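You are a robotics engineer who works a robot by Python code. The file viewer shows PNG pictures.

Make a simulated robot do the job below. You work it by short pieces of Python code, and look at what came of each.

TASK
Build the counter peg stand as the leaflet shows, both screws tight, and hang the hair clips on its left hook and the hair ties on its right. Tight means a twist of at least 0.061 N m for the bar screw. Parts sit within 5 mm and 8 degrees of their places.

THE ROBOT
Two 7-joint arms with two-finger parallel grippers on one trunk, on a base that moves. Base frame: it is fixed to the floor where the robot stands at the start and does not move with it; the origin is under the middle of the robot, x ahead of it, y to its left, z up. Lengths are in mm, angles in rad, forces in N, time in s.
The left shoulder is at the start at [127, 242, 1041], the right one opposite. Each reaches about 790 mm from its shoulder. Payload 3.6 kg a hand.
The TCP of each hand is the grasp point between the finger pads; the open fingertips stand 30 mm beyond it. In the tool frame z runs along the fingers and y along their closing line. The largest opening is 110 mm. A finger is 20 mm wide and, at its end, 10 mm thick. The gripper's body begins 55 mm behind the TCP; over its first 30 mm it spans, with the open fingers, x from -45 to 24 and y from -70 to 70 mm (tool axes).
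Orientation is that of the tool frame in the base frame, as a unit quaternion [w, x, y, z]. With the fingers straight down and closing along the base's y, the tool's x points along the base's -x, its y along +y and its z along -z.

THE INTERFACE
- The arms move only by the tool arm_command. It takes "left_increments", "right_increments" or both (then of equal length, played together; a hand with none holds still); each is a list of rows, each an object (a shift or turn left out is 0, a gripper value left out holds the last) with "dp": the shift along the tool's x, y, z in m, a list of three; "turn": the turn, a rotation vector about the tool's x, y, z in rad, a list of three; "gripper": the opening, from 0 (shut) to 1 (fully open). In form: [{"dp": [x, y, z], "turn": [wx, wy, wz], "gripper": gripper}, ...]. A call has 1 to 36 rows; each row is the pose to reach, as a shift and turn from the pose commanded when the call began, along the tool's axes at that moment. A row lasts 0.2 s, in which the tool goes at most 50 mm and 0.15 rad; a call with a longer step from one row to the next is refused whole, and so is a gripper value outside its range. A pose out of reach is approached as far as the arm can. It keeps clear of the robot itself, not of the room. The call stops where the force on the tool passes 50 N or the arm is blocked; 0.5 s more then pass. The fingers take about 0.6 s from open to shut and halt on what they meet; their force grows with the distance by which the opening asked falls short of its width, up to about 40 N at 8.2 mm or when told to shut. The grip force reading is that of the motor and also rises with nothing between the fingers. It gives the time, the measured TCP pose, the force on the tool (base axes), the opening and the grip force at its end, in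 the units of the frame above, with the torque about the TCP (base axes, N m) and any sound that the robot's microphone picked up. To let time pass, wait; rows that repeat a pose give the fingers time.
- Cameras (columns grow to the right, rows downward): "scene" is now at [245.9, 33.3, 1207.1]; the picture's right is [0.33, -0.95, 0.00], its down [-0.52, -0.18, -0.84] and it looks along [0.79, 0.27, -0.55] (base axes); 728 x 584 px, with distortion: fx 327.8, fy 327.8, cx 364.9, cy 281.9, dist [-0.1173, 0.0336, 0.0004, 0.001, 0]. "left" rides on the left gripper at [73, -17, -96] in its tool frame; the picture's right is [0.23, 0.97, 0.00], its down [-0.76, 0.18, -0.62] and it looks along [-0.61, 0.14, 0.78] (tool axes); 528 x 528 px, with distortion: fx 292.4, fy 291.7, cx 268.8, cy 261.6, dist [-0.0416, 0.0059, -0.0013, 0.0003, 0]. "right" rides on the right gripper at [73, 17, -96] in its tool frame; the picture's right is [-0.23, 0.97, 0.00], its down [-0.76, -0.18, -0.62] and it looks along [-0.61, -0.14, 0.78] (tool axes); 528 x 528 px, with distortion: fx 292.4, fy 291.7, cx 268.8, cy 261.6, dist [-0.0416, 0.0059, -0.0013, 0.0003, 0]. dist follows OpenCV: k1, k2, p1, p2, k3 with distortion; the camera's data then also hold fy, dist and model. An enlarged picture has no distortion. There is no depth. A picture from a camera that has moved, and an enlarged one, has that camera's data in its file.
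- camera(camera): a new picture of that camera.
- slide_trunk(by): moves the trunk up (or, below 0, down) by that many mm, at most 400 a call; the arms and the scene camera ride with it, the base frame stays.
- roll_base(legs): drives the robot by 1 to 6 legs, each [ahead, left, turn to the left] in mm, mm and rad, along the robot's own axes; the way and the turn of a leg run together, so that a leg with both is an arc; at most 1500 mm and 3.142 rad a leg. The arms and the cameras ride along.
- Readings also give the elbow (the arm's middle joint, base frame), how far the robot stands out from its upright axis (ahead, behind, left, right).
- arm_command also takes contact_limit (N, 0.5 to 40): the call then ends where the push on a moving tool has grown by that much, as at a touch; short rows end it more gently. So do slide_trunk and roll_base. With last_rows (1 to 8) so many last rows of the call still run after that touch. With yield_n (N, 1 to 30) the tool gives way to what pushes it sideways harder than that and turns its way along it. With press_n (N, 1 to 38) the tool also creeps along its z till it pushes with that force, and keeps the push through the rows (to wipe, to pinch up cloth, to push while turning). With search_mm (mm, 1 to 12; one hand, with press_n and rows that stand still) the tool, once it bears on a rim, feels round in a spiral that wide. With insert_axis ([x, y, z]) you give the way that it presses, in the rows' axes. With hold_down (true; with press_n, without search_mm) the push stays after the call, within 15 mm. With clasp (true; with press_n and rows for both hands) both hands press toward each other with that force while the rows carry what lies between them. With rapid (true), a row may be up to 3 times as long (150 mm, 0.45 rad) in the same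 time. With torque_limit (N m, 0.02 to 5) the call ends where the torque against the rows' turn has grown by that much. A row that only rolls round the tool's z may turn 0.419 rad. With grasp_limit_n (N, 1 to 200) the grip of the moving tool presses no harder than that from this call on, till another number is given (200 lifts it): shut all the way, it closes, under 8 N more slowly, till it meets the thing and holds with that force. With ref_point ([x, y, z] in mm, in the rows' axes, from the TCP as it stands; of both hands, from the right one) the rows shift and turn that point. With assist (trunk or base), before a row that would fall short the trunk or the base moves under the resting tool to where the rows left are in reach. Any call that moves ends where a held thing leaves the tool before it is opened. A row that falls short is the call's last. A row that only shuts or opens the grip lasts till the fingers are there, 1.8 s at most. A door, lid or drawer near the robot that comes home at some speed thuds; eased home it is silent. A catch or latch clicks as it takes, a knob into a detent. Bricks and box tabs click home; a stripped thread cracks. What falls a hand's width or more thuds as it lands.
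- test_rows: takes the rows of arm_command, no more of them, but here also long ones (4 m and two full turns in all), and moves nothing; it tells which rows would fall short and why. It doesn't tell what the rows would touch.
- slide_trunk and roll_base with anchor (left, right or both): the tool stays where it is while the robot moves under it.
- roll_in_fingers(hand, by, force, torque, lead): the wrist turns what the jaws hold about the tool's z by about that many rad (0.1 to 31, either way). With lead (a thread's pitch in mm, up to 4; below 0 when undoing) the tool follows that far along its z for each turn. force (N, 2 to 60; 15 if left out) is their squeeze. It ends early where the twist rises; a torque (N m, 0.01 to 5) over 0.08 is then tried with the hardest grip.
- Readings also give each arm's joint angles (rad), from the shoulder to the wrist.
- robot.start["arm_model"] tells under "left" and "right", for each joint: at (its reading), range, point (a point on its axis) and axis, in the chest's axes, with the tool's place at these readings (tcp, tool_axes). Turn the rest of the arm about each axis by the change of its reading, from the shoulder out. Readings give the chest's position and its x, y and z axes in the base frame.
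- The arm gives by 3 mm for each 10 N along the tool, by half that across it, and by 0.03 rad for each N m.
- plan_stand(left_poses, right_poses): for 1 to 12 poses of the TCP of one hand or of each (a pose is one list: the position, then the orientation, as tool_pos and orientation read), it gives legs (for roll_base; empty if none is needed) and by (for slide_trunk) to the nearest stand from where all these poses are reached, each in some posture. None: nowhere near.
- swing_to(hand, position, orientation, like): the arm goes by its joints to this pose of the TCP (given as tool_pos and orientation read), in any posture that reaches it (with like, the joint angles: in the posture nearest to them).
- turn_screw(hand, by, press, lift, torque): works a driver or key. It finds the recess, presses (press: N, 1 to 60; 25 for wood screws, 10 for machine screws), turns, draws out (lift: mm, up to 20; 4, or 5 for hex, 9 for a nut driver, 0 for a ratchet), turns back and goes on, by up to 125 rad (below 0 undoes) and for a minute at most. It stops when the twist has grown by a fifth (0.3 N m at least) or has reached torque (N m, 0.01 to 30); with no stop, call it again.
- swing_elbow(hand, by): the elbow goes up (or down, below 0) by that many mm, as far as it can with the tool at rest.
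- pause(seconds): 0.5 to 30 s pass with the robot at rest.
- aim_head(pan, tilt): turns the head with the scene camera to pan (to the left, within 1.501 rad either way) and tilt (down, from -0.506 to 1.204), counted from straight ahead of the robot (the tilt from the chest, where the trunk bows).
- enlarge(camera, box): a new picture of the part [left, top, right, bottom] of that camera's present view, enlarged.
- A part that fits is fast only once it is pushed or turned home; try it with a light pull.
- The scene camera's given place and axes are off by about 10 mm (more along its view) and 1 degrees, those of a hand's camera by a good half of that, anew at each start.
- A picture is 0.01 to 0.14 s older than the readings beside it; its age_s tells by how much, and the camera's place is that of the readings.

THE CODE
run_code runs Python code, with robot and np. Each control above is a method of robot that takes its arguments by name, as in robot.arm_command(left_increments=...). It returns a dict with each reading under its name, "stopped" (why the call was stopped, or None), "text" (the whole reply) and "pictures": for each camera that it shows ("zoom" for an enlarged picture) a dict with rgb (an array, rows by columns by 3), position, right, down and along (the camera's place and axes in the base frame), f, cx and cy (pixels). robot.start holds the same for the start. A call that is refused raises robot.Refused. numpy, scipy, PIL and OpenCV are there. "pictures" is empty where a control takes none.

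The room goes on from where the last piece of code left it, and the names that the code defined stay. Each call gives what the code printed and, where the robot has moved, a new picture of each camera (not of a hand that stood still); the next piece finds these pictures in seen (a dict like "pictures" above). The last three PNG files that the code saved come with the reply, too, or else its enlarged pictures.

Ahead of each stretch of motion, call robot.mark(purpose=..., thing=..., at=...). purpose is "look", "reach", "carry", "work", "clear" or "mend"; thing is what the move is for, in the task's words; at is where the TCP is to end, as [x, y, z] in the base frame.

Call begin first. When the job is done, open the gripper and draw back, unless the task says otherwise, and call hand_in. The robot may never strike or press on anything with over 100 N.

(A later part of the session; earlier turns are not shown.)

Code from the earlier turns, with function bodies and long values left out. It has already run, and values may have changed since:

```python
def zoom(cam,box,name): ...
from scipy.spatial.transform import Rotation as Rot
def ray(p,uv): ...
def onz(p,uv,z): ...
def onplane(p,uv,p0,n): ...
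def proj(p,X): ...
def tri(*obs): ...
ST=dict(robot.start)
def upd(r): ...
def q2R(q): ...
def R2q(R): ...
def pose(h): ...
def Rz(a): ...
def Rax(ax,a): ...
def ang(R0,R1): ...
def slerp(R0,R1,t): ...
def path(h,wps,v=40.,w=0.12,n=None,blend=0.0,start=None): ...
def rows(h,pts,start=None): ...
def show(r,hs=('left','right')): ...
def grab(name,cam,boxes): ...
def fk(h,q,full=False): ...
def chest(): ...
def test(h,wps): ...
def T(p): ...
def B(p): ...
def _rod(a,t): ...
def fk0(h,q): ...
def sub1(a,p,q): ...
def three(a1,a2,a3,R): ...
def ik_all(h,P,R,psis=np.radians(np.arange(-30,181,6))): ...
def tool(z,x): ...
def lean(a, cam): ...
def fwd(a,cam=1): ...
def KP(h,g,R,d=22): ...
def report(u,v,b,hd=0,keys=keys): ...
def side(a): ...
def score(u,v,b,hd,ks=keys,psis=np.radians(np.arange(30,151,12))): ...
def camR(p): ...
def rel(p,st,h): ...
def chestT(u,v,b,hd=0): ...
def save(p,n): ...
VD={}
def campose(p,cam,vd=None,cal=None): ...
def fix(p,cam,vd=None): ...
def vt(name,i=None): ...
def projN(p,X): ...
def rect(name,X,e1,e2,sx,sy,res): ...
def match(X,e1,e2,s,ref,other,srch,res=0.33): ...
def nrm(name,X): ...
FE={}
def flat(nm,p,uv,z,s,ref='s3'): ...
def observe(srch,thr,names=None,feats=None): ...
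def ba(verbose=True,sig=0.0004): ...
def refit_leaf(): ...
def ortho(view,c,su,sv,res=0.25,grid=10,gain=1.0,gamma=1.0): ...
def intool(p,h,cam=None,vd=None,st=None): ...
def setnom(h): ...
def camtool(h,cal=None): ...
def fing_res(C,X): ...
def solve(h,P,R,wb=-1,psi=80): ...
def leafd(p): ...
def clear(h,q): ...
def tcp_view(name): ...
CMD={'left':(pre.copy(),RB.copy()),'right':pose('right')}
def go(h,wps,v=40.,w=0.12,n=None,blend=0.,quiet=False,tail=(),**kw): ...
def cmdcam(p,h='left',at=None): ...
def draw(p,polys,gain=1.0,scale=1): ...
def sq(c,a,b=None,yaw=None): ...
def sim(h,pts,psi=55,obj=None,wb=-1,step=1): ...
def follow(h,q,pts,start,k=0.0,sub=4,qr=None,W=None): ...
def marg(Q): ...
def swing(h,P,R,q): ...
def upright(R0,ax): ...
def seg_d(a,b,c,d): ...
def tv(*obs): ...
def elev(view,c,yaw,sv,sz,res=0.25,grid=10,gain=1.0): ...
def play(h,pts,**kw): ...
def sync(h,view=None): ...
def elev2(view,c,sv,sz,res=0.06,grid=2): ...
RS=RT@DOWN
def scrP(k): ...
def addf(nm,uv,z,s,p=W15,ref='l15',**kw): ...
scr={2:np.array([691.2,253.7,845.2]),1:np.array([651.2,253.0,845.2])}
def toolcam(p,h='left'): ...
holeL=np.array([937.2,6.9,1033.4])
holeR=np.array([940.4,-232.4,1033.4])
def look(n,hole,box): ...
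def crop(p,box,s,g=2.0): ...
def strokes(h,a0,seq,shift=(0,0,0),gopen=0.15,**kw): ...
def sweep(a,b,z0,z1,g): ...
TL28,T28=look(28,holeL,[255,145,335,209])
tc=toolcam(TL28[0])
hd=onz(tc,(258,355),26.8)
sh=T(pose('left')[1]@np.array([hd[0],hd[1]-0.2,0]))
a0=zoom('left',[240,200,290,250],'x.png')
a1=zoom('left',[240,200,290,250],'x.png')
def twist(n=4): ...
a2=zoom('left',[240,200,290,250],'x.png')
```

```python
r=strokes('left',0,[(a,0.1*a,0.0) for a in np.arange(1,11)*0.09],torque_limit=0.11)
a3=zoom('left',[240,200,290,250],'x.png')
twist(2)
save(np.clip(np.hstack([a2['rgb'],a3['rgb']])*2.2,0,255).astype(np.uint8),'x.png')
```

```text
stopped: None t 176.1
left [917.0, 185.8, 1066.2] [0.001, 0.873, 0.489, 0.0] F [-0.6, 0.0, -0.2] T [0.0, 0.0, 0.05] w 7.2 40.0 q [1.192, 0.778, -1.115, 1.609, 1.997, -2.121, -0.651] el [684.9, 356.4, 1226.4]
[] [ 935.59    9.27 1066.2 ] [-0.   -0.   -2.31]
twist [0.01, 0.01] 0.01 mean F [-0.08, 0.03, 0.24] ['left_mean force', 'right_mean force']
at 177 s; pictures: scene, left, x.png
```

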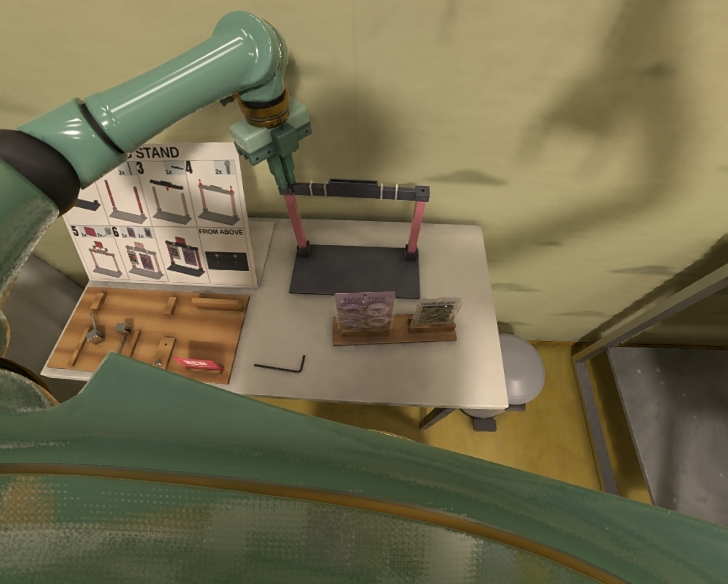

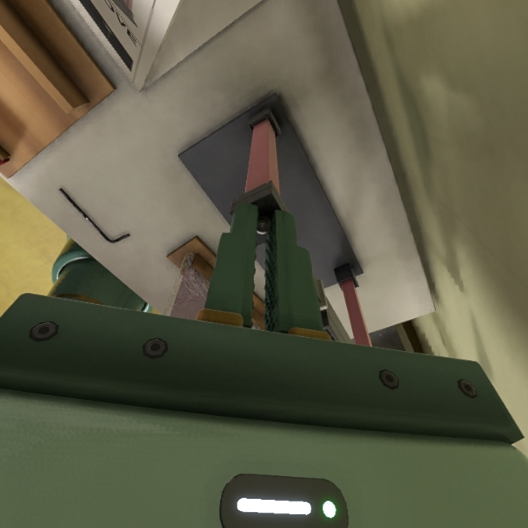

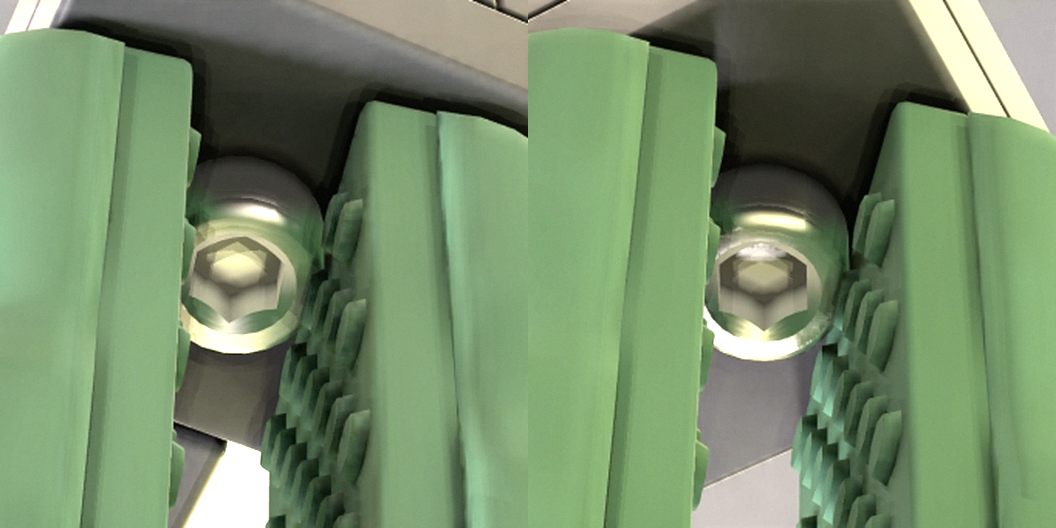

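```python
seq=[(2.31,0,0.125),(2.31,0,0.125)]+sweep(2.31,0.0,0,0,0.125)+[(0,0,0.0),(0,0,0.0)]
r=strokes('left',2.31,seq)
a0=zoom('left',[240,200,290,250],'x.png')
r=strokes('left',0,[(a,0,0.0) for a in np.arange(1,10)*0.06],torque_limit=0.075)
a1=zoom('left',[240,200,290,250],'x.png')
save(np.clip(np.hstack([a0['rgb'],a1['rgb']])*2.2,0,255).astype(np.uint8),'x.png')
```

```text
stopped: None t 180.1
left [917.5, 186.2, 1066.4] [0.0, -0.097, 0.995, -0.001] F [0.6, 0.5, 0.1] T [0.04, 0.02, 0.0] w 6.9 40.1 q [1.417, 0.824, -1.449, 1.606, 2.023, -1.871, 1.566] el [691.7, 365.9, 1268.5]
[] [ 936.15    9.57 1066.4 ] [-0.  0.  0.]
stopped: stopped in row 3 (left hand): the torque grew by the amount asked; the commanded pose is now the measured one t 181.0
left [917.4, 186.0, 1066.4] [0.001, -0.071, 0.997, -0.001] F [0.6, 0.9, 1.2] T [0.0, 0.03, 0.0] w 6.9 40.0 q [1.414, 0.824, -1.443, 1.606, 2.023, -1.874, 1.517] el [693.5, 369.7, 1269.5]
['stopped in row 3 (left hand): the torque grew by the amount asked; the commanded pose is now the measured one'] [ 936.02    9.39 1066.4 ] [-0.   -0.   -0.05]
at 181 s; pictures: scene, left, x.png
```

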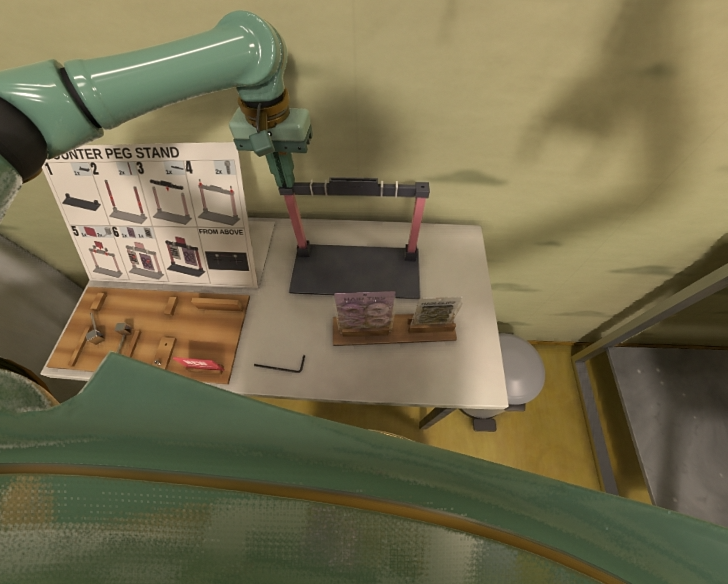

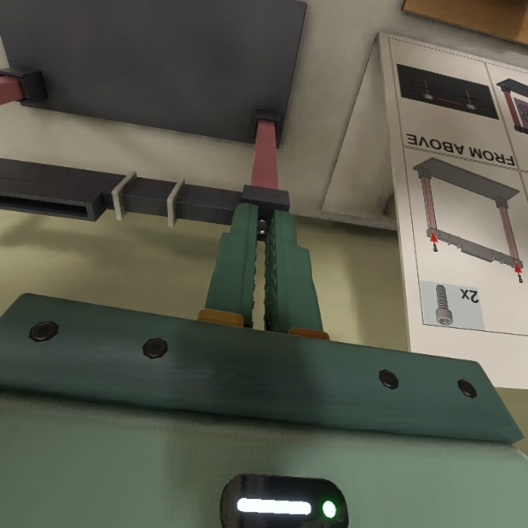

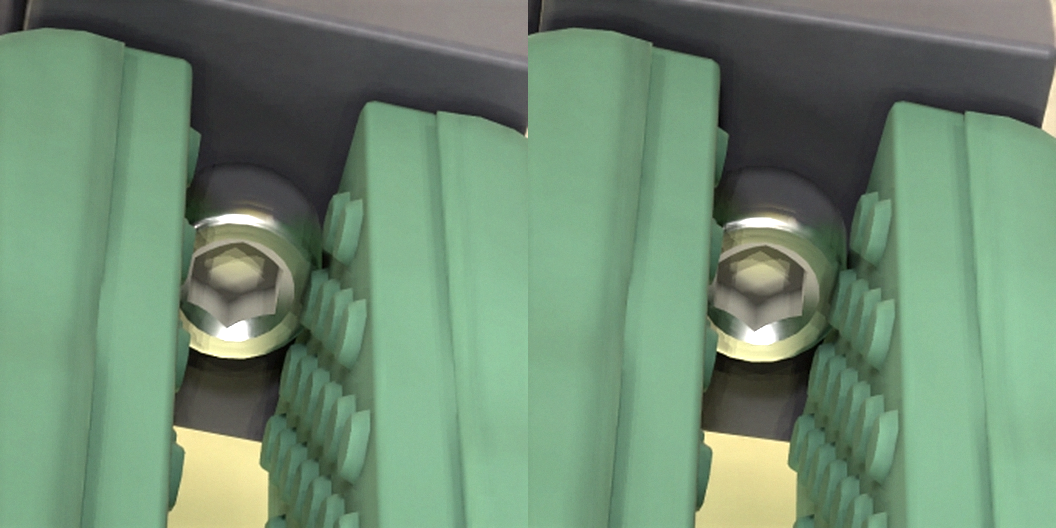

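```python
r=strokes('left',0,[(a,0,0.0) for a in np.arange(1,9)*0.06],torque_limit=0.13)
a2=zoom('left',[240,200,290,250],'x.png')
save(np.clip(np.hstack([a1['rgb'],a2['rgb']])*2.2,0,255).astype(np.uint8),'x.png')
```

```text
stopped: stopped in row 8 (left hand): the torque grew by the amount asked; the commanded pose is now the measured one t 183.9
left [916.5, 185.6, 1066.4] [-0.002, 0.128, 0.992, 0.0] F [-0.3, -0.3, -0.3] T [0.0, -0.05, -0.03] w 7.2 40.3 q [1.382, 0.82, -1.396, 1.609, 2.021, -1.913, 1.136] el [692.8, 365.0, 1263.9]
['stopped in row 8 (left hand): the torque grew by the amount asked; the commanded pose is now the measured one'] [ 935.06    9.17 1066.4 ] [ 0.    0.   -0.45]
at 184 s; pictures: scene, left, x.png
```

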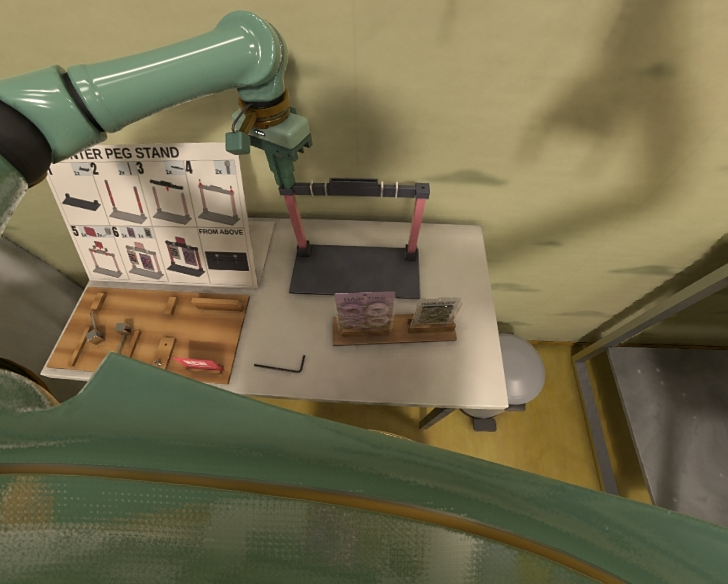

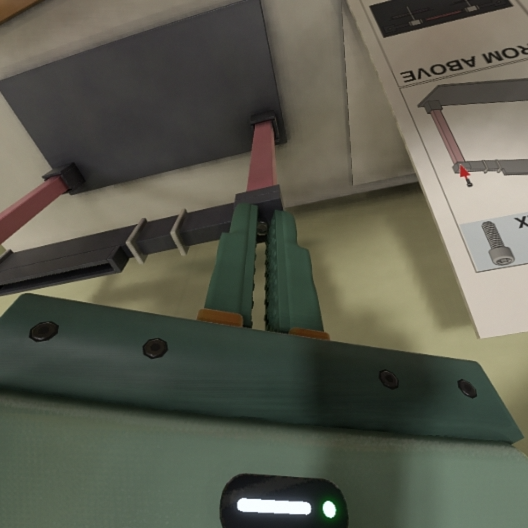

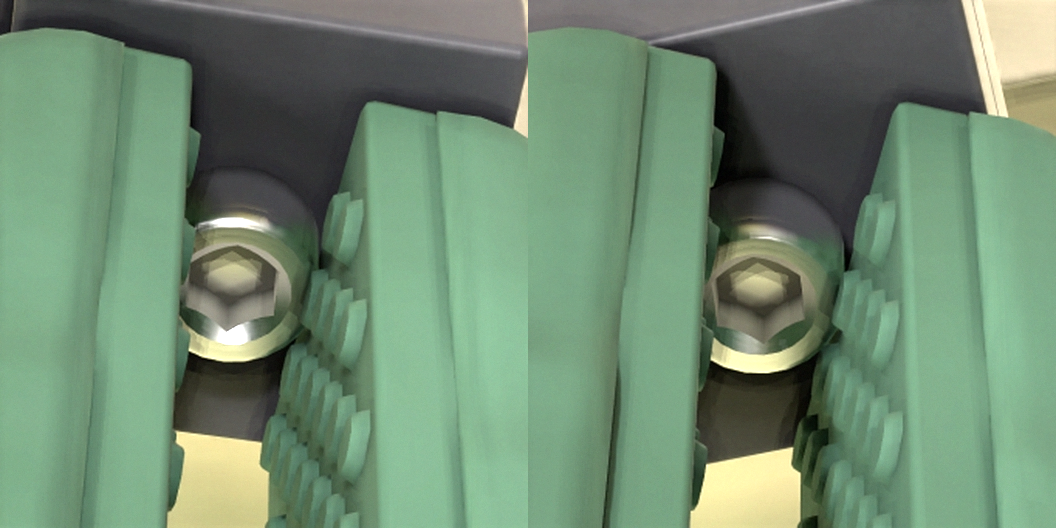

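```python
r=strokes('left',0,[(a,0,0.0) for a in np.arange(1,9)*0.06],torque_limit=0.17)
a3=zoom('left',[240,200,290,250],'x.png')
save(np.clip(np.hstack([a2['rgb'],a3['rgb']])*2.2,0,255).astype(np.uint8),'x.png')
```

```text
stopped: None t 186.1
left [916.8, 185.8, 1066.4] [-0.002, 0.357, 0.934, 0.001] F [0.4, 0.1, 1.1] T [0.0, 0.01, 0.02] w 7.1 39.7 q [1.342, 0.812, -1.339, 1.604, 2.018, -1.96, 0.679] el [691.3, 363.1, 1254.6]
[] [ 935.39    9.31 1066.4 ] [ 0.    0.   -0.92]
at 186 s; pictures: scene, left, x.png
```

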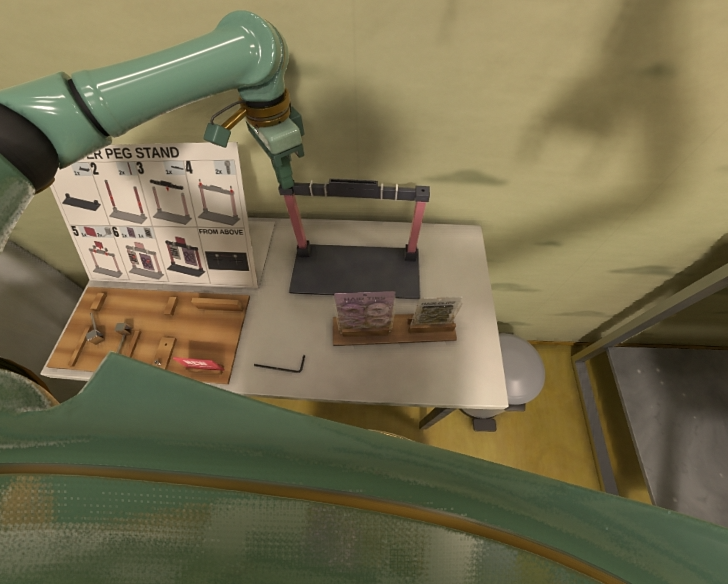

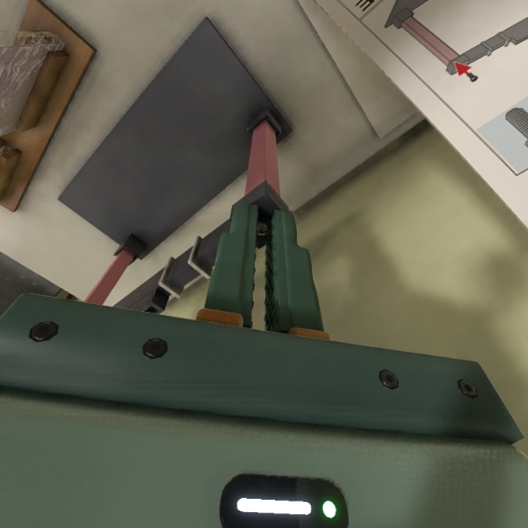

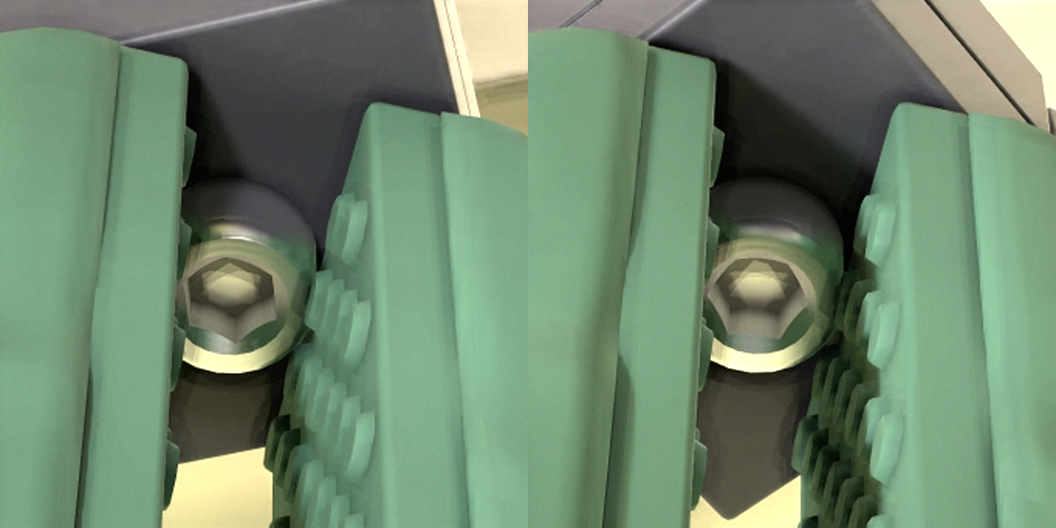

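```python
r=strokes('left',0,[(0,0,0.125),(0,0,0.125)])
r=strokes('left',0,[(-a,0,0.125) for a in np.arange(1,11)*0.06],torque_limit=0.05)
a0=zoom('left',[240,200,290,250],'x.png');ang0=T(Rot.from_matrix(pose('left')[1]@RS.T).as_rotvec())[2];h0=grab('l30','left',[[220,165,308,253]])
r=upd(robot.roll_in_fingers(hand='left',by=1.5,lead=0.8,force=40,torque=0.1));show(r,('left',));print(r['text'].split('head pan')[1]);print(T(pose('left')[0]),T(Rot.from_matrix(pose('left')[1]@RS.T).as_rotvec()))
h1=grab('l31','left',[[220,165,308,253]])
save(np.hstack([ortho(v,[937,8,1035],18,18,0.05,5,gain=3) for v in('l30','l31')]),'x.png')
```

```text
stopped: None t 186.9
left [916.0, 184.8, 1066.1] [-0.004, 0.358, 0.934, 0.001] F [-0.3, 0.9, 0.5] T [-0.01, 0.01, 0.01] w 13.9 0.0 q [1.342, 0.813, -1.339, 1.607, 2.018, -1.96, 0.679] el [692.0, 366.3, 1255.3]
[] [ 934.42    8.48 1066.1 ] [ 0.    0.01 -0.92]
stopped: None t 189.2
left [916.8, 185.7, 1066.1] [-0.001, 0.069, 0.998, 0.001] F [0.6, 0.4, -0.3] T [-0.01, -0.03, 0.05] w 13.9 0.1 q [1.398, 0.822, -1.419, 1.604, 2.023, -1.897, 1.246] el [692.7, 367.2, 1263.6]
[] [ 935.37    9.21 1066.1 ] [ 0.    0.   -0.33]
stopped: the twist at the wrist rose to the torque asked for t 199.3
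left [918.2, 186.0, 1068.1] [-0.004, 0.149, 0.989, 0.0] F [-0.5, -0.2, -0.1] T [0.0, -0.01, 0.0] w 13.9 0.0 q [1.388, 0.815, -1.401, 1.599, 2.03, -1.915, 1.089] el [692.7, 363.4, 1260.8]
, tilt: [0.25, 1.051]
fingers rolled: 0.035
strokes: 2
stopped: the twist at the wrist rose to the torque asked for
[ 936.8     9.24 1068.1 ] [ 0.    0.01 -0.49]
at 199 s; pictures: scene, left, x.png
```

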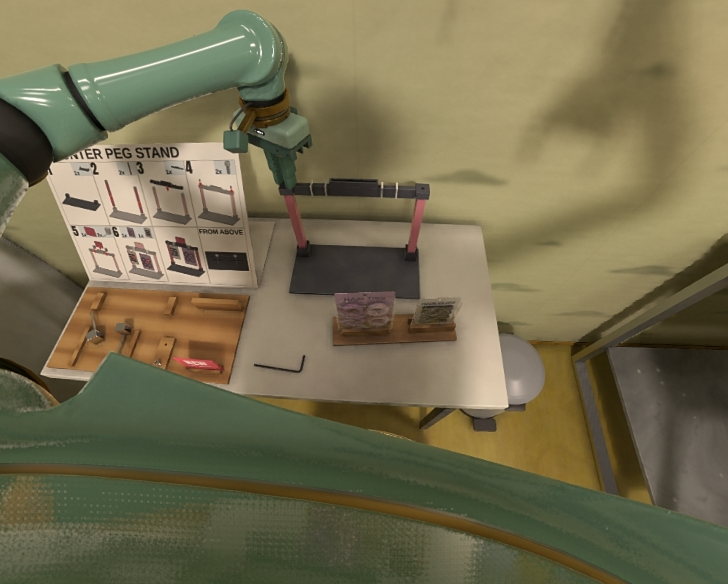

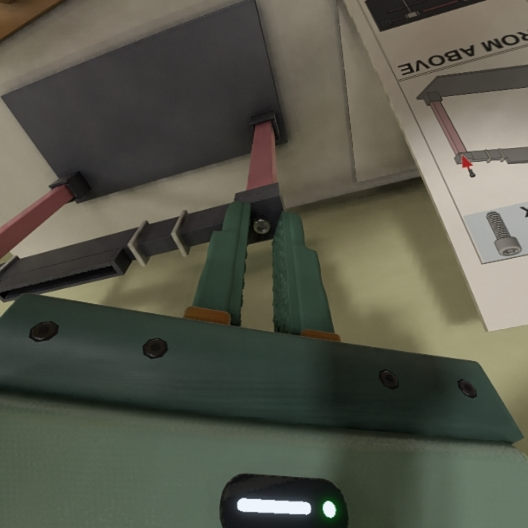

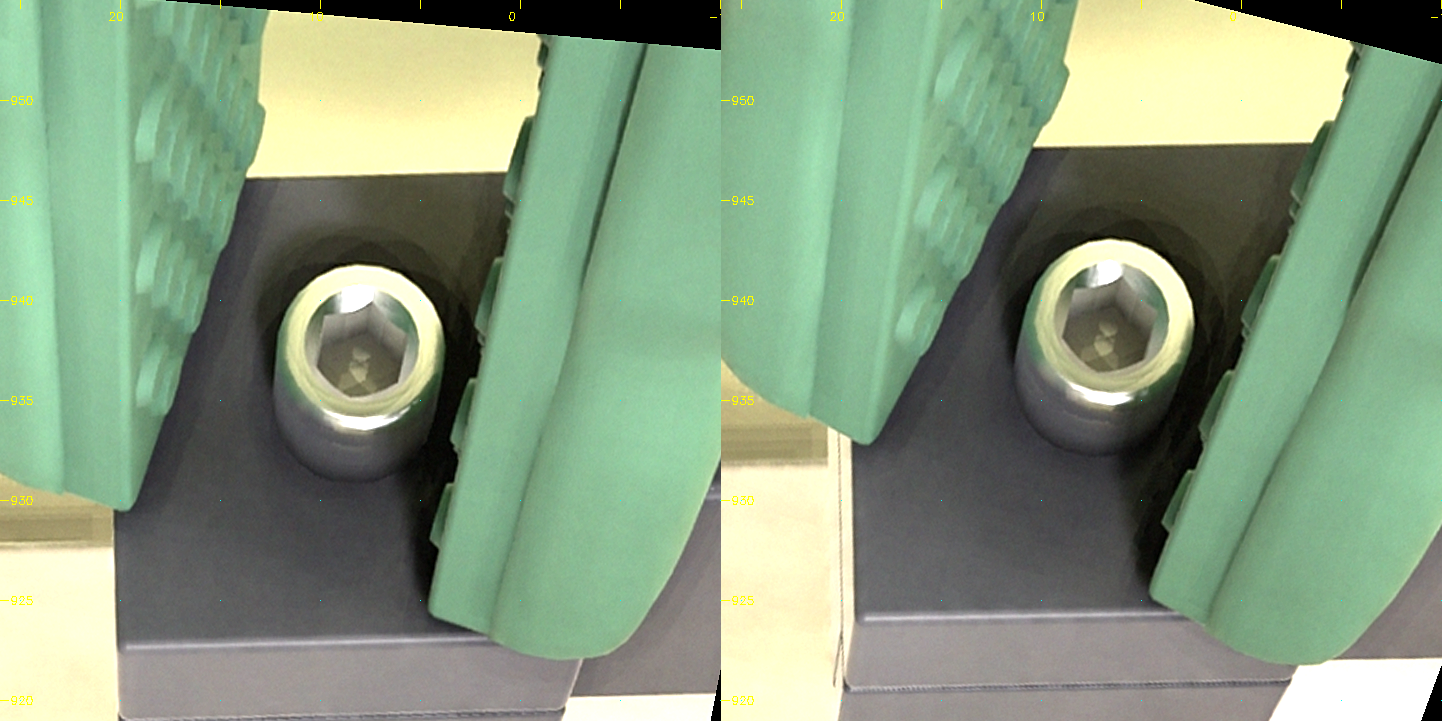

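```python
sync('left','l31');P,R=CMD['left']
def scrP(k,d=4.6): return B(scr[k])+[0,0,30-d]
preS=scrP(1)+[0,0,22]
wps=[(P+[0,0,25],R,0.18),(B([850,70,1080]),RS),(B([675,235,960]),RS),(preS,RS)]
pts=path('left',wps,40,0.125,None,0.9,start=(P,R));Q=follow('left',ST['left_joint angles'],pts+[(scrP(1),RS,0)],(P,R));print(len(pts),marg(Q),Q[-1],min(clear('left',q)[0] for q in Q))
Ph=B(holeR)+[0,0,52]
w2=[(scrP(1)+[0,0,45],RS),(B([790,110,1040]),RS),(Ph+B([-45,35,25]),RS),(Ph+[0,0,12],RS),(Ph,RS)]
p2=path('left',w2,40,0.125,None,1.0,start=(scrP(1),RS));Q2=follow('left',Q[-1],p2,(scrP(1),RS));print(len(p2),marg(Q2),Q2[-1])
t=robot.test_rows(left_increments=rows('left',pts[1::2]+[(scrP(1),RS,0)]+p2,CMD['left']))['text'];print(t)
if 'every row' in t:
    robot.mark(purpose="reach",thing="second screw",at=[float(x) for x in scrP(1)])
    r=play('left',pts)
    TL32=grab('l32','left',[[210,150,320,260],[200,60,350,210],[200,220,350,370],[0,120,200,320],[328,120,528,320],[0,0,200,200],[328,0,528,200]])
    T32=grab('s32','scene',[[255,155,335,219],[385,155,465,219],[270,220,391,317],[135,285,256,382],[135,135,256,232],[215,315,336,412]])
    save(np.hstack([T32[0]['rgb'],T32[1]['rgb']]),'a.png')
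```

```text
16 (np.float64(0.21), 'row', 11, 'j', 4) [ 0.95  1.63 -1.98  2.07  1.07 -0.77  1.18] 57.1402374392929
20 (np.float64(0.22), 'row', 4, 'j', 4) [ 1.52  0.12 -1.51  1.06  2.06 -1.9   1.74]
every row is in reach
stopped: None t 202.9
left [590.0, 370.4, 891.6] [-0.001, -0.093, 0.996, 0.0] F [-0.3, -0.4, 0.5] T [-0.02, -0.04, 0.01] w 20.2 0.0 q [0.888, 1.688, -1.874, 2.138, 1.119, -0.81, 1.154] el [449.6, 468.5, 1313.7]
  table [649.34 252.31 891.6 ] err [-1.86 -0.69 -1.  ] rot mrad [ 0.19  1.99 -3.79]
   ["left joints allow a turn about the tool's z of: [4.189, -1.745]"]
at 203 s; pictures: scene, left, a.png
```

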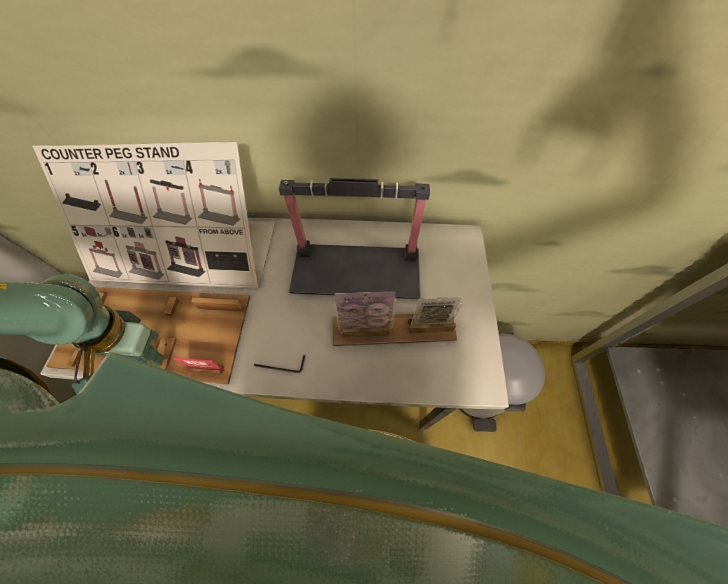

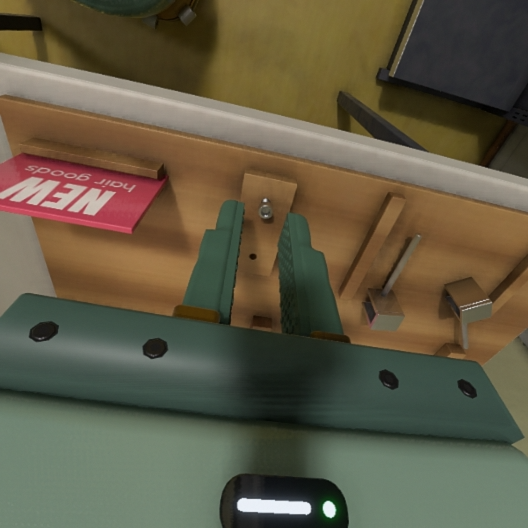

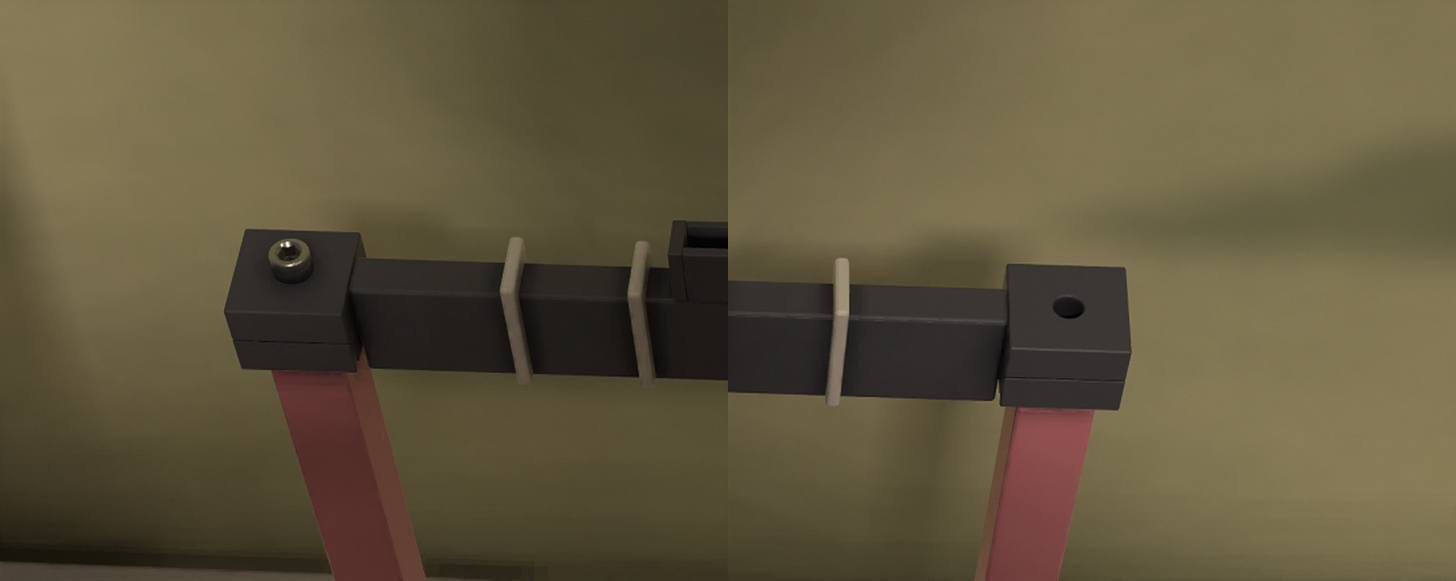

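```python
setnom('left')
FE['scr1']['obs']={};FE['scr1']['X']=B(scr[1]);FE['scr1']['ref']='l8'
observe(3,0.7,feats=['scr1'],names=['l4','l9','l11','l15','l32','s1'])
observe(3.5,0.75,names=['l32'],feats=['holdA','holdB','stripA','stripB','hk2','hdr1','hdr2','trayFR','trayFL'])
observe(2.5,0.88,names=['s32'],feats=[k for k in FE if k.startswith(('leaf','tray','key','plate'))])
print([k for k,f in FE.items() if 'l32' in f['obs']]);ba(False)
Pt,Rt=tcp_view('l32');print(T(Pt),1000*T(Rot.from_matrix(Rt@RS.T).as_rotvec()),VD['l32'],T(FE['scr1']['X']))
save(np.hstack([ortho('l32',[651,253,845.2],12,12,0.06,5),ortho('l9',[651,253,845.2],12,12,0.06,5),ortho('l32',[691,253.7,834.1],12,12,0.06,5)]),'a.png')
save(np.hstack([ortho('s32',[c[0],c[1],1034.5],16,16,0.08,5,gain=2) for c in(holeL,holeR)]),'b.png')
```

```text
['holdA', 'stripA', 'hdr1']
cost 86.5 n 220 median mm 0.09
scene [  0.57   0.91   4.97  10.18 -12.38  -6.05] [0.91 0.94 1.   1.33 1.37 1.31]
left [ 2.29 -0.64 -2.97  3.9   6.79 -7.27] [0.43 0.44 0.67 1.13 1.32 1.33]
right [ 0.41 -2.84  6.85  1.89 -7.34  5.6 ] [2.08 2.3  1.85 3.21 3.19 2.07]
[651.19 251.37 890.45] [ 0.54  1.69 -3.84] [-0.11  0.24 -0.14 -0.63  0.49  1.65] [651.09 253.1  844.98]
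at 203 s; pictures: a.png, b.png
```

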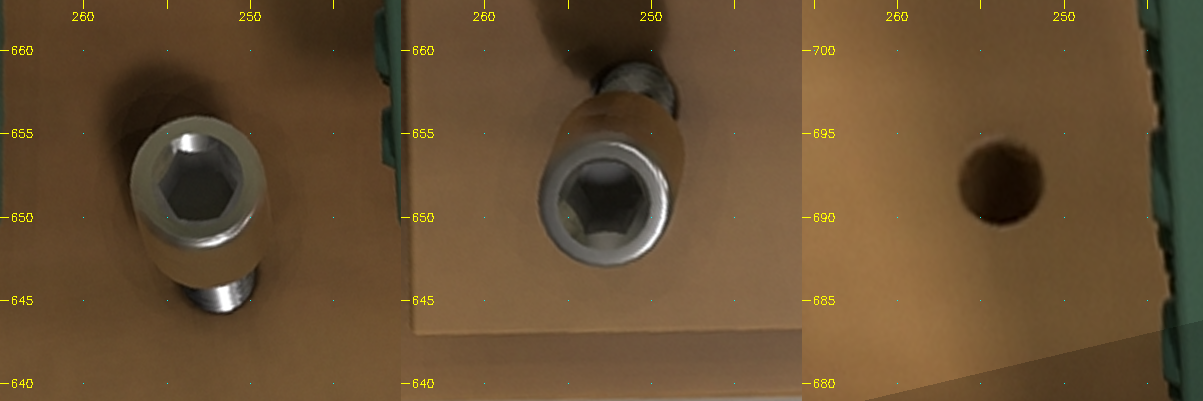

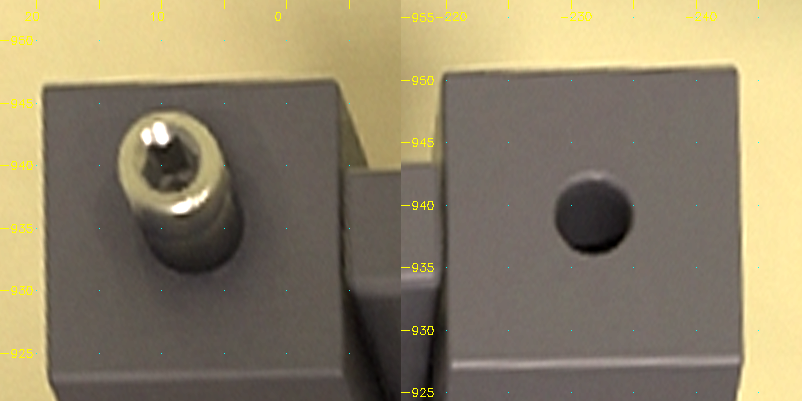

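```python
holeR=np.array([939.3,-231.8,1034.5])
CMD['left']=(B([650.6,251.6,891.0]),slerp(Rt,pose('left')[1],0.5))
r=go('left',[(scrP(1,4.9),RS,0.14)],v=10)
TL33=grab('l33','left',[[220,165,308,253],[200,60,350,210],[200,220,350,370],[0,120,200,320],[328,120,528,320]])
observe(3.5,0.75,names=['l33'],feats=['holdA','holdB','stripA','stripB','hk2','hdr1','hdr2','trayFR','trayFL']);print([k for k,f in FE.items() if 'l33' in f['obs']]);ba(False)
Pt,Rt=tcp_view('l33');print(T(Pt));save(TL33[0],'a.png')
save(np.hstack([ortho('l33',[651,253,845.2],12,12,0.06,5),ortho('l33',[691,253.7,834.1],12,12,0.06,5),ortho('l33',[638,253,834.1],12,18,0.06,5),ortho('l15',[638,253,834.1],12,18,0.06,5)]),'b.png')
```

```text
stopped: None t 204.2
left [590.4, 373.4, 869.7] [-0.001, -0.098, 0.995, 0.0] F [0.6, 0.0, -0.5] T [-0.01, -0.01, -0.03] w 16.4 0.0 q [0.867, 1.632, -1.897, 2.073, 1.072, -0.757, 1.182] el [462.1, 473.0, 1301.4]
  table [650.3  255.18 869.7 ] err [-0.9   2.18 -0.6 ] rot mrad [0.19 1.99 6.35]
   ["left joints allow a turn about the tool's z of: [4.189, -1.745]"]
['holdA', 'stripA', 'hdr1']
cost 96.6 n 223 median mm 0.09
scene [  0.62   0.83   5.01   9.92 -12.38  -6.06] [0.91 0.94 1.   1.33 1.37 1.31]
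left [ 2.18 -0.6  -2.86  3.97  6.78 -7.19] [0.42 0.44 0.66 1.12 1.31 1.33]
right [ 0.43 -2.87  6.88  1.99 -7.44  5.56] [2.08 2.3  1.85 3.2  3.19 2.07]
[651.59 254.16 870.88]
at 204 s; pictures: scene, left, a.png
```

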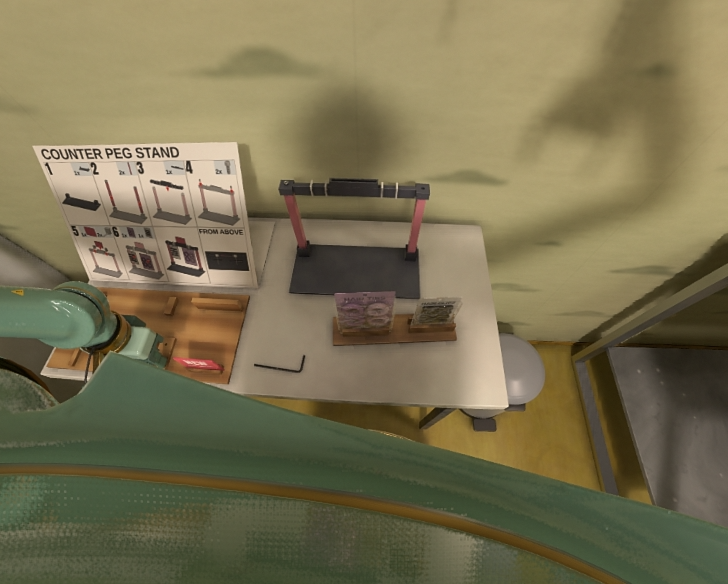

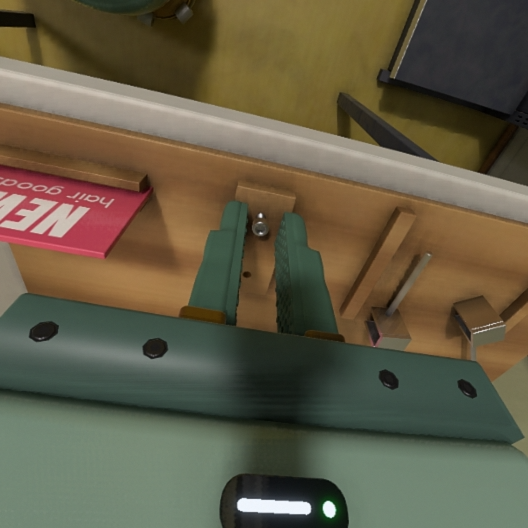

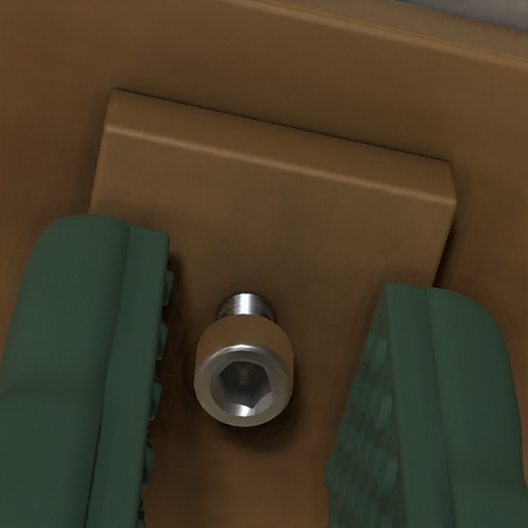

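```python
tc=toolcam(TL33[0]);hd=onz(tc,(243.5,386),25.3);fc=(onz(tc,(169,234),30)+onz(tc,(387,284),30))/2;print(hd,fc)
P,R=CMD['left'];P1=P+R@np.array([hd[0],hd[1]-fc[1],0])
r=play('left',[(P1,R,0.14),(P1,R,0.0)])
a0=zoom('left',[220,165,308,253],'a.png')
P,R=CMD['left']
Ph=B(holeR)+[0,0,44.5+6]
w2=[(P+[0,0,45],RS),(B([790,110,1040]),RS),(Ph+B([-45,35,25]),RS),(Ph+[0,0,12],RS),(Ph,RS)]
p2=[(P+[0,0,5],R,0.0)]+path('left',w2,38,0.125,None,0.9,start=(P,R))
if 6<ST['left_gripper_width']<8:
    robot.mark(purpose="carry",thing="second screw to the bar's right hole",at=[float(x) for x in Ph-[0,0,16]])
    r=play('left',p2)
    TL34,T34=look(34,holeR,[385,145,465,209])
    zr_=zoom('right',[440,140,528,228],'c.png')
```

```text
[-0.22 -0.88 25.3 ] [ 9.31 -0.16 30.  ]
stopped: None t 205.1
left [590.5, 371.7, 870.7] [0.004, -0.097, 0.995, 0.001] F [0.0, -0.1, -0.2] T [0.0, 0.01, -0.04] w 7.1 39.6 q [0.866, 1.63, -1.901, 2.079, 1.047, -0.752, 1.201] el [462.1, 473.0, 1301.4]
  table [650.07 253.49 870.7 ] err [-1.35  1.2   0.4 ] rot mrad [ 1.23 -8.16  4.36]
   ["left joints allow a turn about the tool's z of: [4.189, -1.745]"]
stopped: None t 209.7
left [965.7, -48.3, 1087.4] [0.001, -0.096, 0.995, 0.0] F [0.0, 0.7, -0.2] T [-0.03, 0.0, 0.0] w 7.4 40.1 q [1.511, 0.126, -1.508, 1.072, 2.053, -1.894, 1.747] el [772.2, 168.6, 1285.6]
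  table [ 939.2  -229.81 1087.4 ] err [-0.1   1.99  2.4 ] rot mrad [-0.19 -1.99  2.37]
   ["left joints allow a turn about the tool's z of: [4.887, -1.745]"]
tcp cam [ 940.   -229.97 1086.92] read [ 939.2  -229.81 1087.4 ]
at 210 s; pictures: scene, left, a.png, b.png, c.png
```

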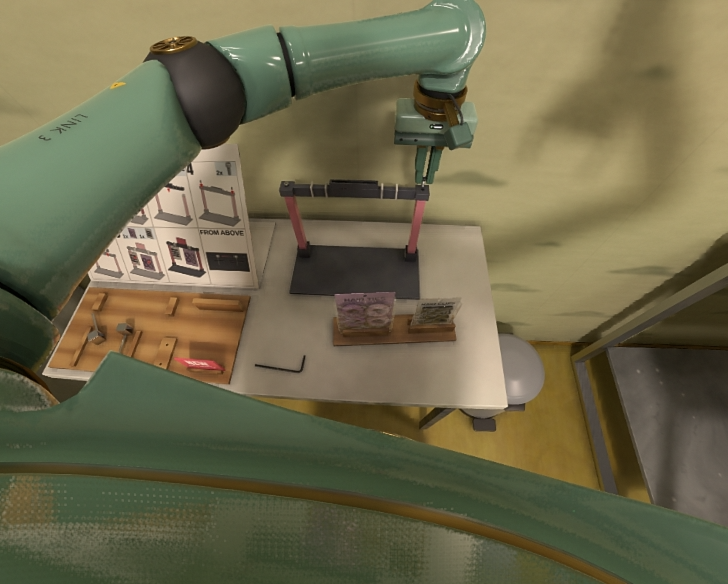

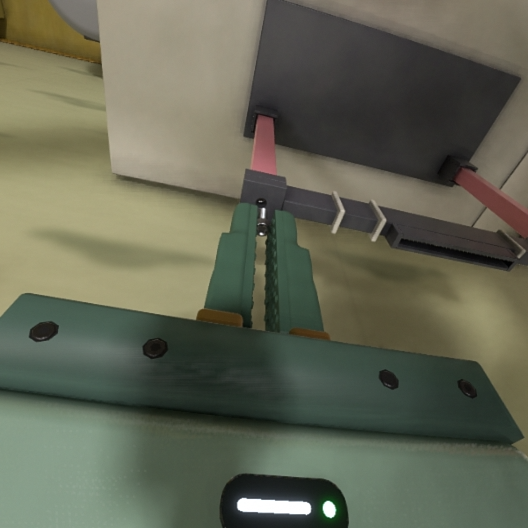

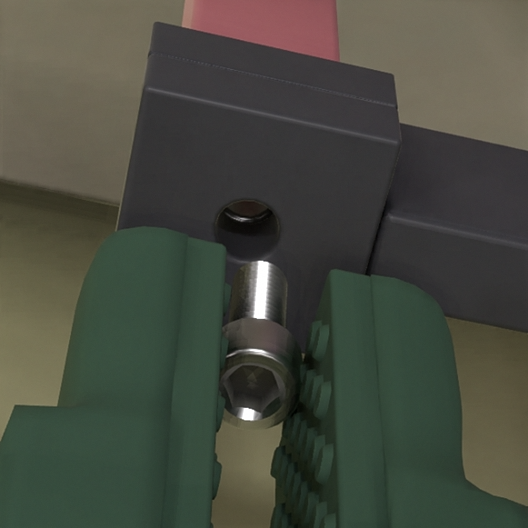

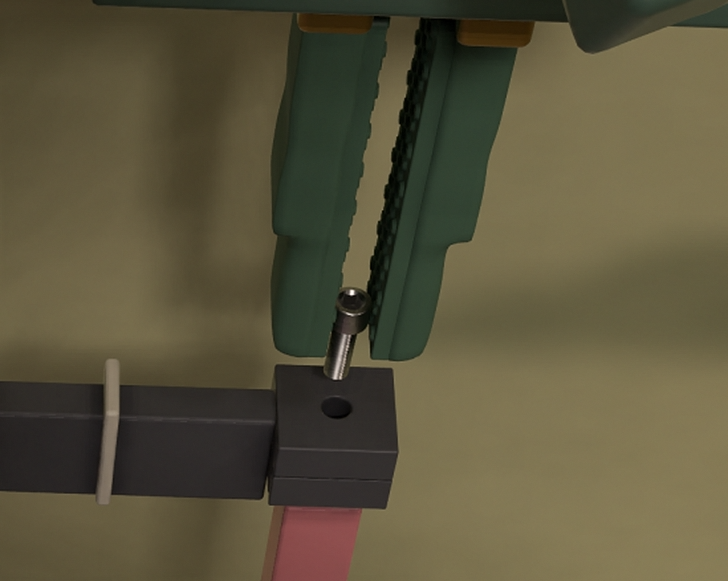

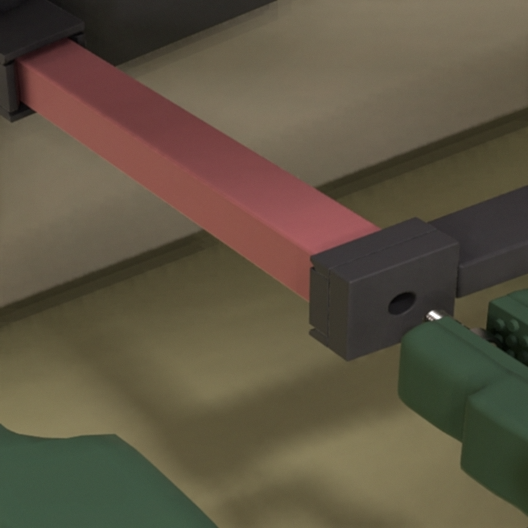

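```python
cams=[vt('l34',0),vt('s34',0),fix(zr_,'right')]
def reltri(cams,ref_uv,X0,uvs):
    """place of a point relative to a reference of known place X0: each camera is shifted so that it sees the reference right"""
    obs=[]
    for c,r_,u in zip(cams,ref_uv,uvs):
        o,d=ray(c,r_);c2=dict(c);c2['position']=X0-d*((X0-o)@d);obs.append((c2,u))
    X,e=tri(*obs);return T(X-X0),e
Hh=tri(*zip(cams,[(249,229),(336,407),(402,303)]));print(T(Hh[0]),Hh[1])
print('tip',reltri(cams,[(249,229),(336,407),(402,303)],Hh[0],[(261,282),(337,372),(431,317)]))
print('head',reltri(cams[:2],[(249,229),(336,407)],Hh[0],[(256,388),(353,301)]))
```

```text
[ 940.3  -231.61 1033.93] [0.65, 0.64, 0.55]
tip (array([0.33, 1.23, 8.78]), [0.24, 0.16, 0.21])
head (array([ 0.07,  0.93, 27.27]), [0.31, 0.31])
at 210 s; pictures: none, as the robot has not moved
```

```python
P,R=CMD['left'];P1=P+B([-0.3,-1.2,-3])
robot.mark(purpose="work",thing="set the second screw in its hole",at=[float(x) for x in P1-[0,0,14]])
pts=[(P1,R,0.0)]+[(P1-[0,0,d],R,0.0) for d in list(np.arange(2,12.1,2))+[13.5,15,16.5,18]]
r=play('left',pts,contact_limit=4)
TL35,T35=look(35,holeR,[385,145,465,209])
zr_=zoom('right',[440,140,528,228],'c.png')
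```

```text
stopped: stopped in row 11 (left hand): the force on the tool changed by as much as was asked; the commanded pose now lies on the row's line, as far along as the tool got t 212.4
left [968.2, -48.1, 1069.6] [0.001, -0.096, 0.995, 0.0] F [0.8, -1.1, 1.3] T [-0.06, -0.02, 0.01] w 7.4 39.9 q [1.482, 0.12, -1.51, 1.054, 2.014, -1.862, 1.719] el [775.6, 165.6, 1272.7]
  table [ 941.69 -230.09 1069.6 ] err [2.69 2.91 5.6 ] rot mrad [-0.19 -1.99  2.37]
   ["left joints allow a turn about the tool's z of: [4.712, -1.396]", "stopped in row 11 (left hand): the force on the tool changed by as much as was asked; the commanded pose now lies on the row's line, as far along as the tool got"]
tcp cam [ 941.55 -230.27 1070.68] read [ 941.69 -230.09 1069.6 ]
at 212 s; pictures: scene, left, a.png, b.png, c.png
```

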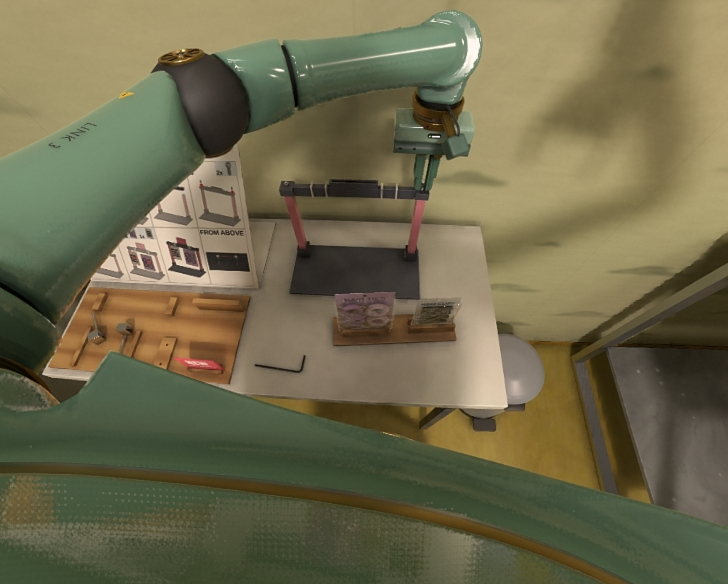

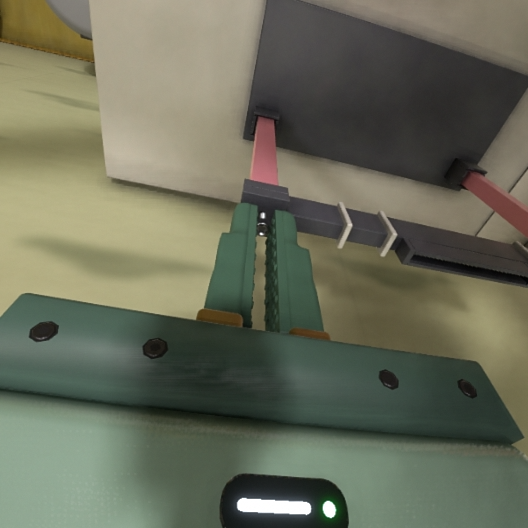

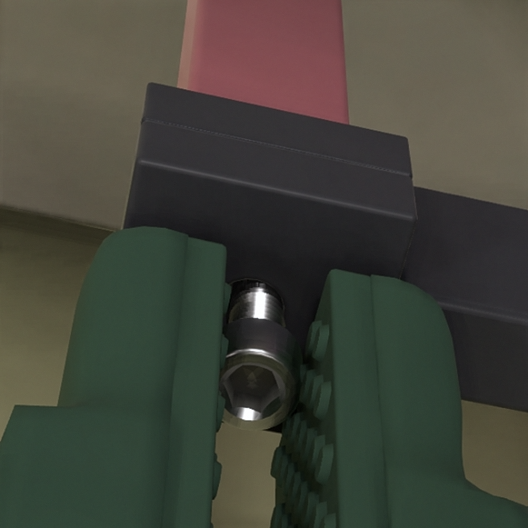

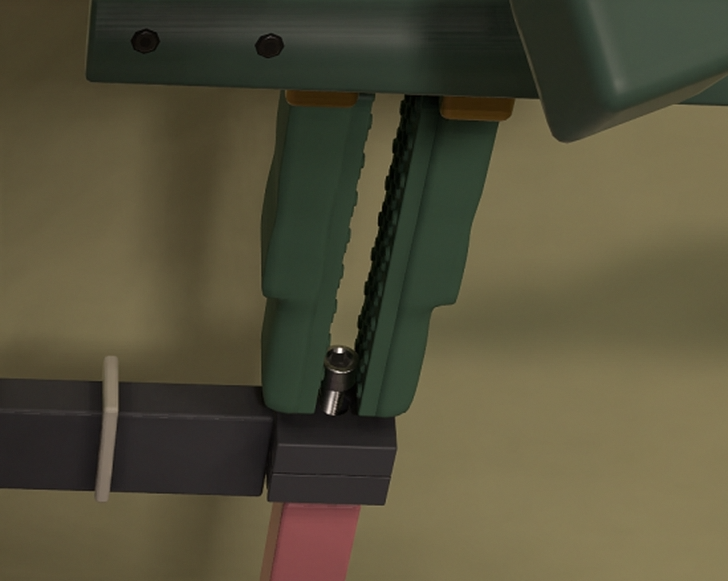

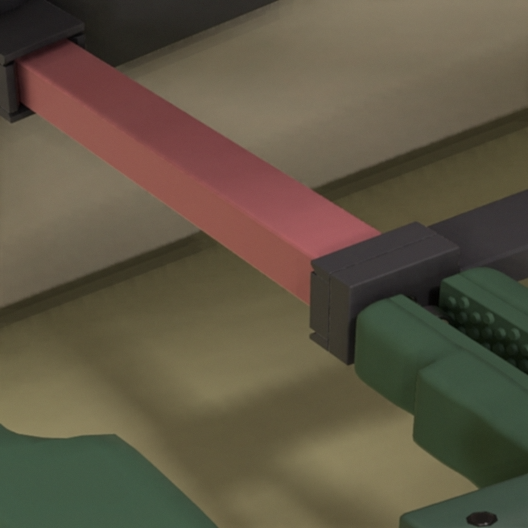

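```python
P,R=pose('left')
robot.mark(purpose="work",thing="screw in the second screw",at=[float(x) for x in P-[0,0,4]])
r=strokes('left',0,[(a,0,0.0) for a in np.linspace(0,2.2,9)[1:]],shift=(-0.6,-0.6,0),press_n=3)
TL36,T36=look(36,holeR,[385,145,465,209])
zr_=zoom('right',[440,140,528,228],'c.png')
```

```text
stopped: None t 214.7
left [966.5, -49.2, 1067.4] [0.002, 0.844, 0.537, 0.001] F [0.1, -0.3, 3.8] T [-0.01, 0.09, 0.03] w 7.4 39.9 q [1.34, 0.098, -1.248, 1.063, 1.868, -2.058, -0.419] el [763.2, 162.2, 1238.8]
[] [ 939.82 -230.85 1067.4 ] [ 0.   -0.01 -2.2 ]
tcp cam [ 941.01 -229.86 1067.73] read [ 939.82 -230.85 1067.4 ]
at 215 s; pictures: scene, left, a.png, b.png, c.png
```

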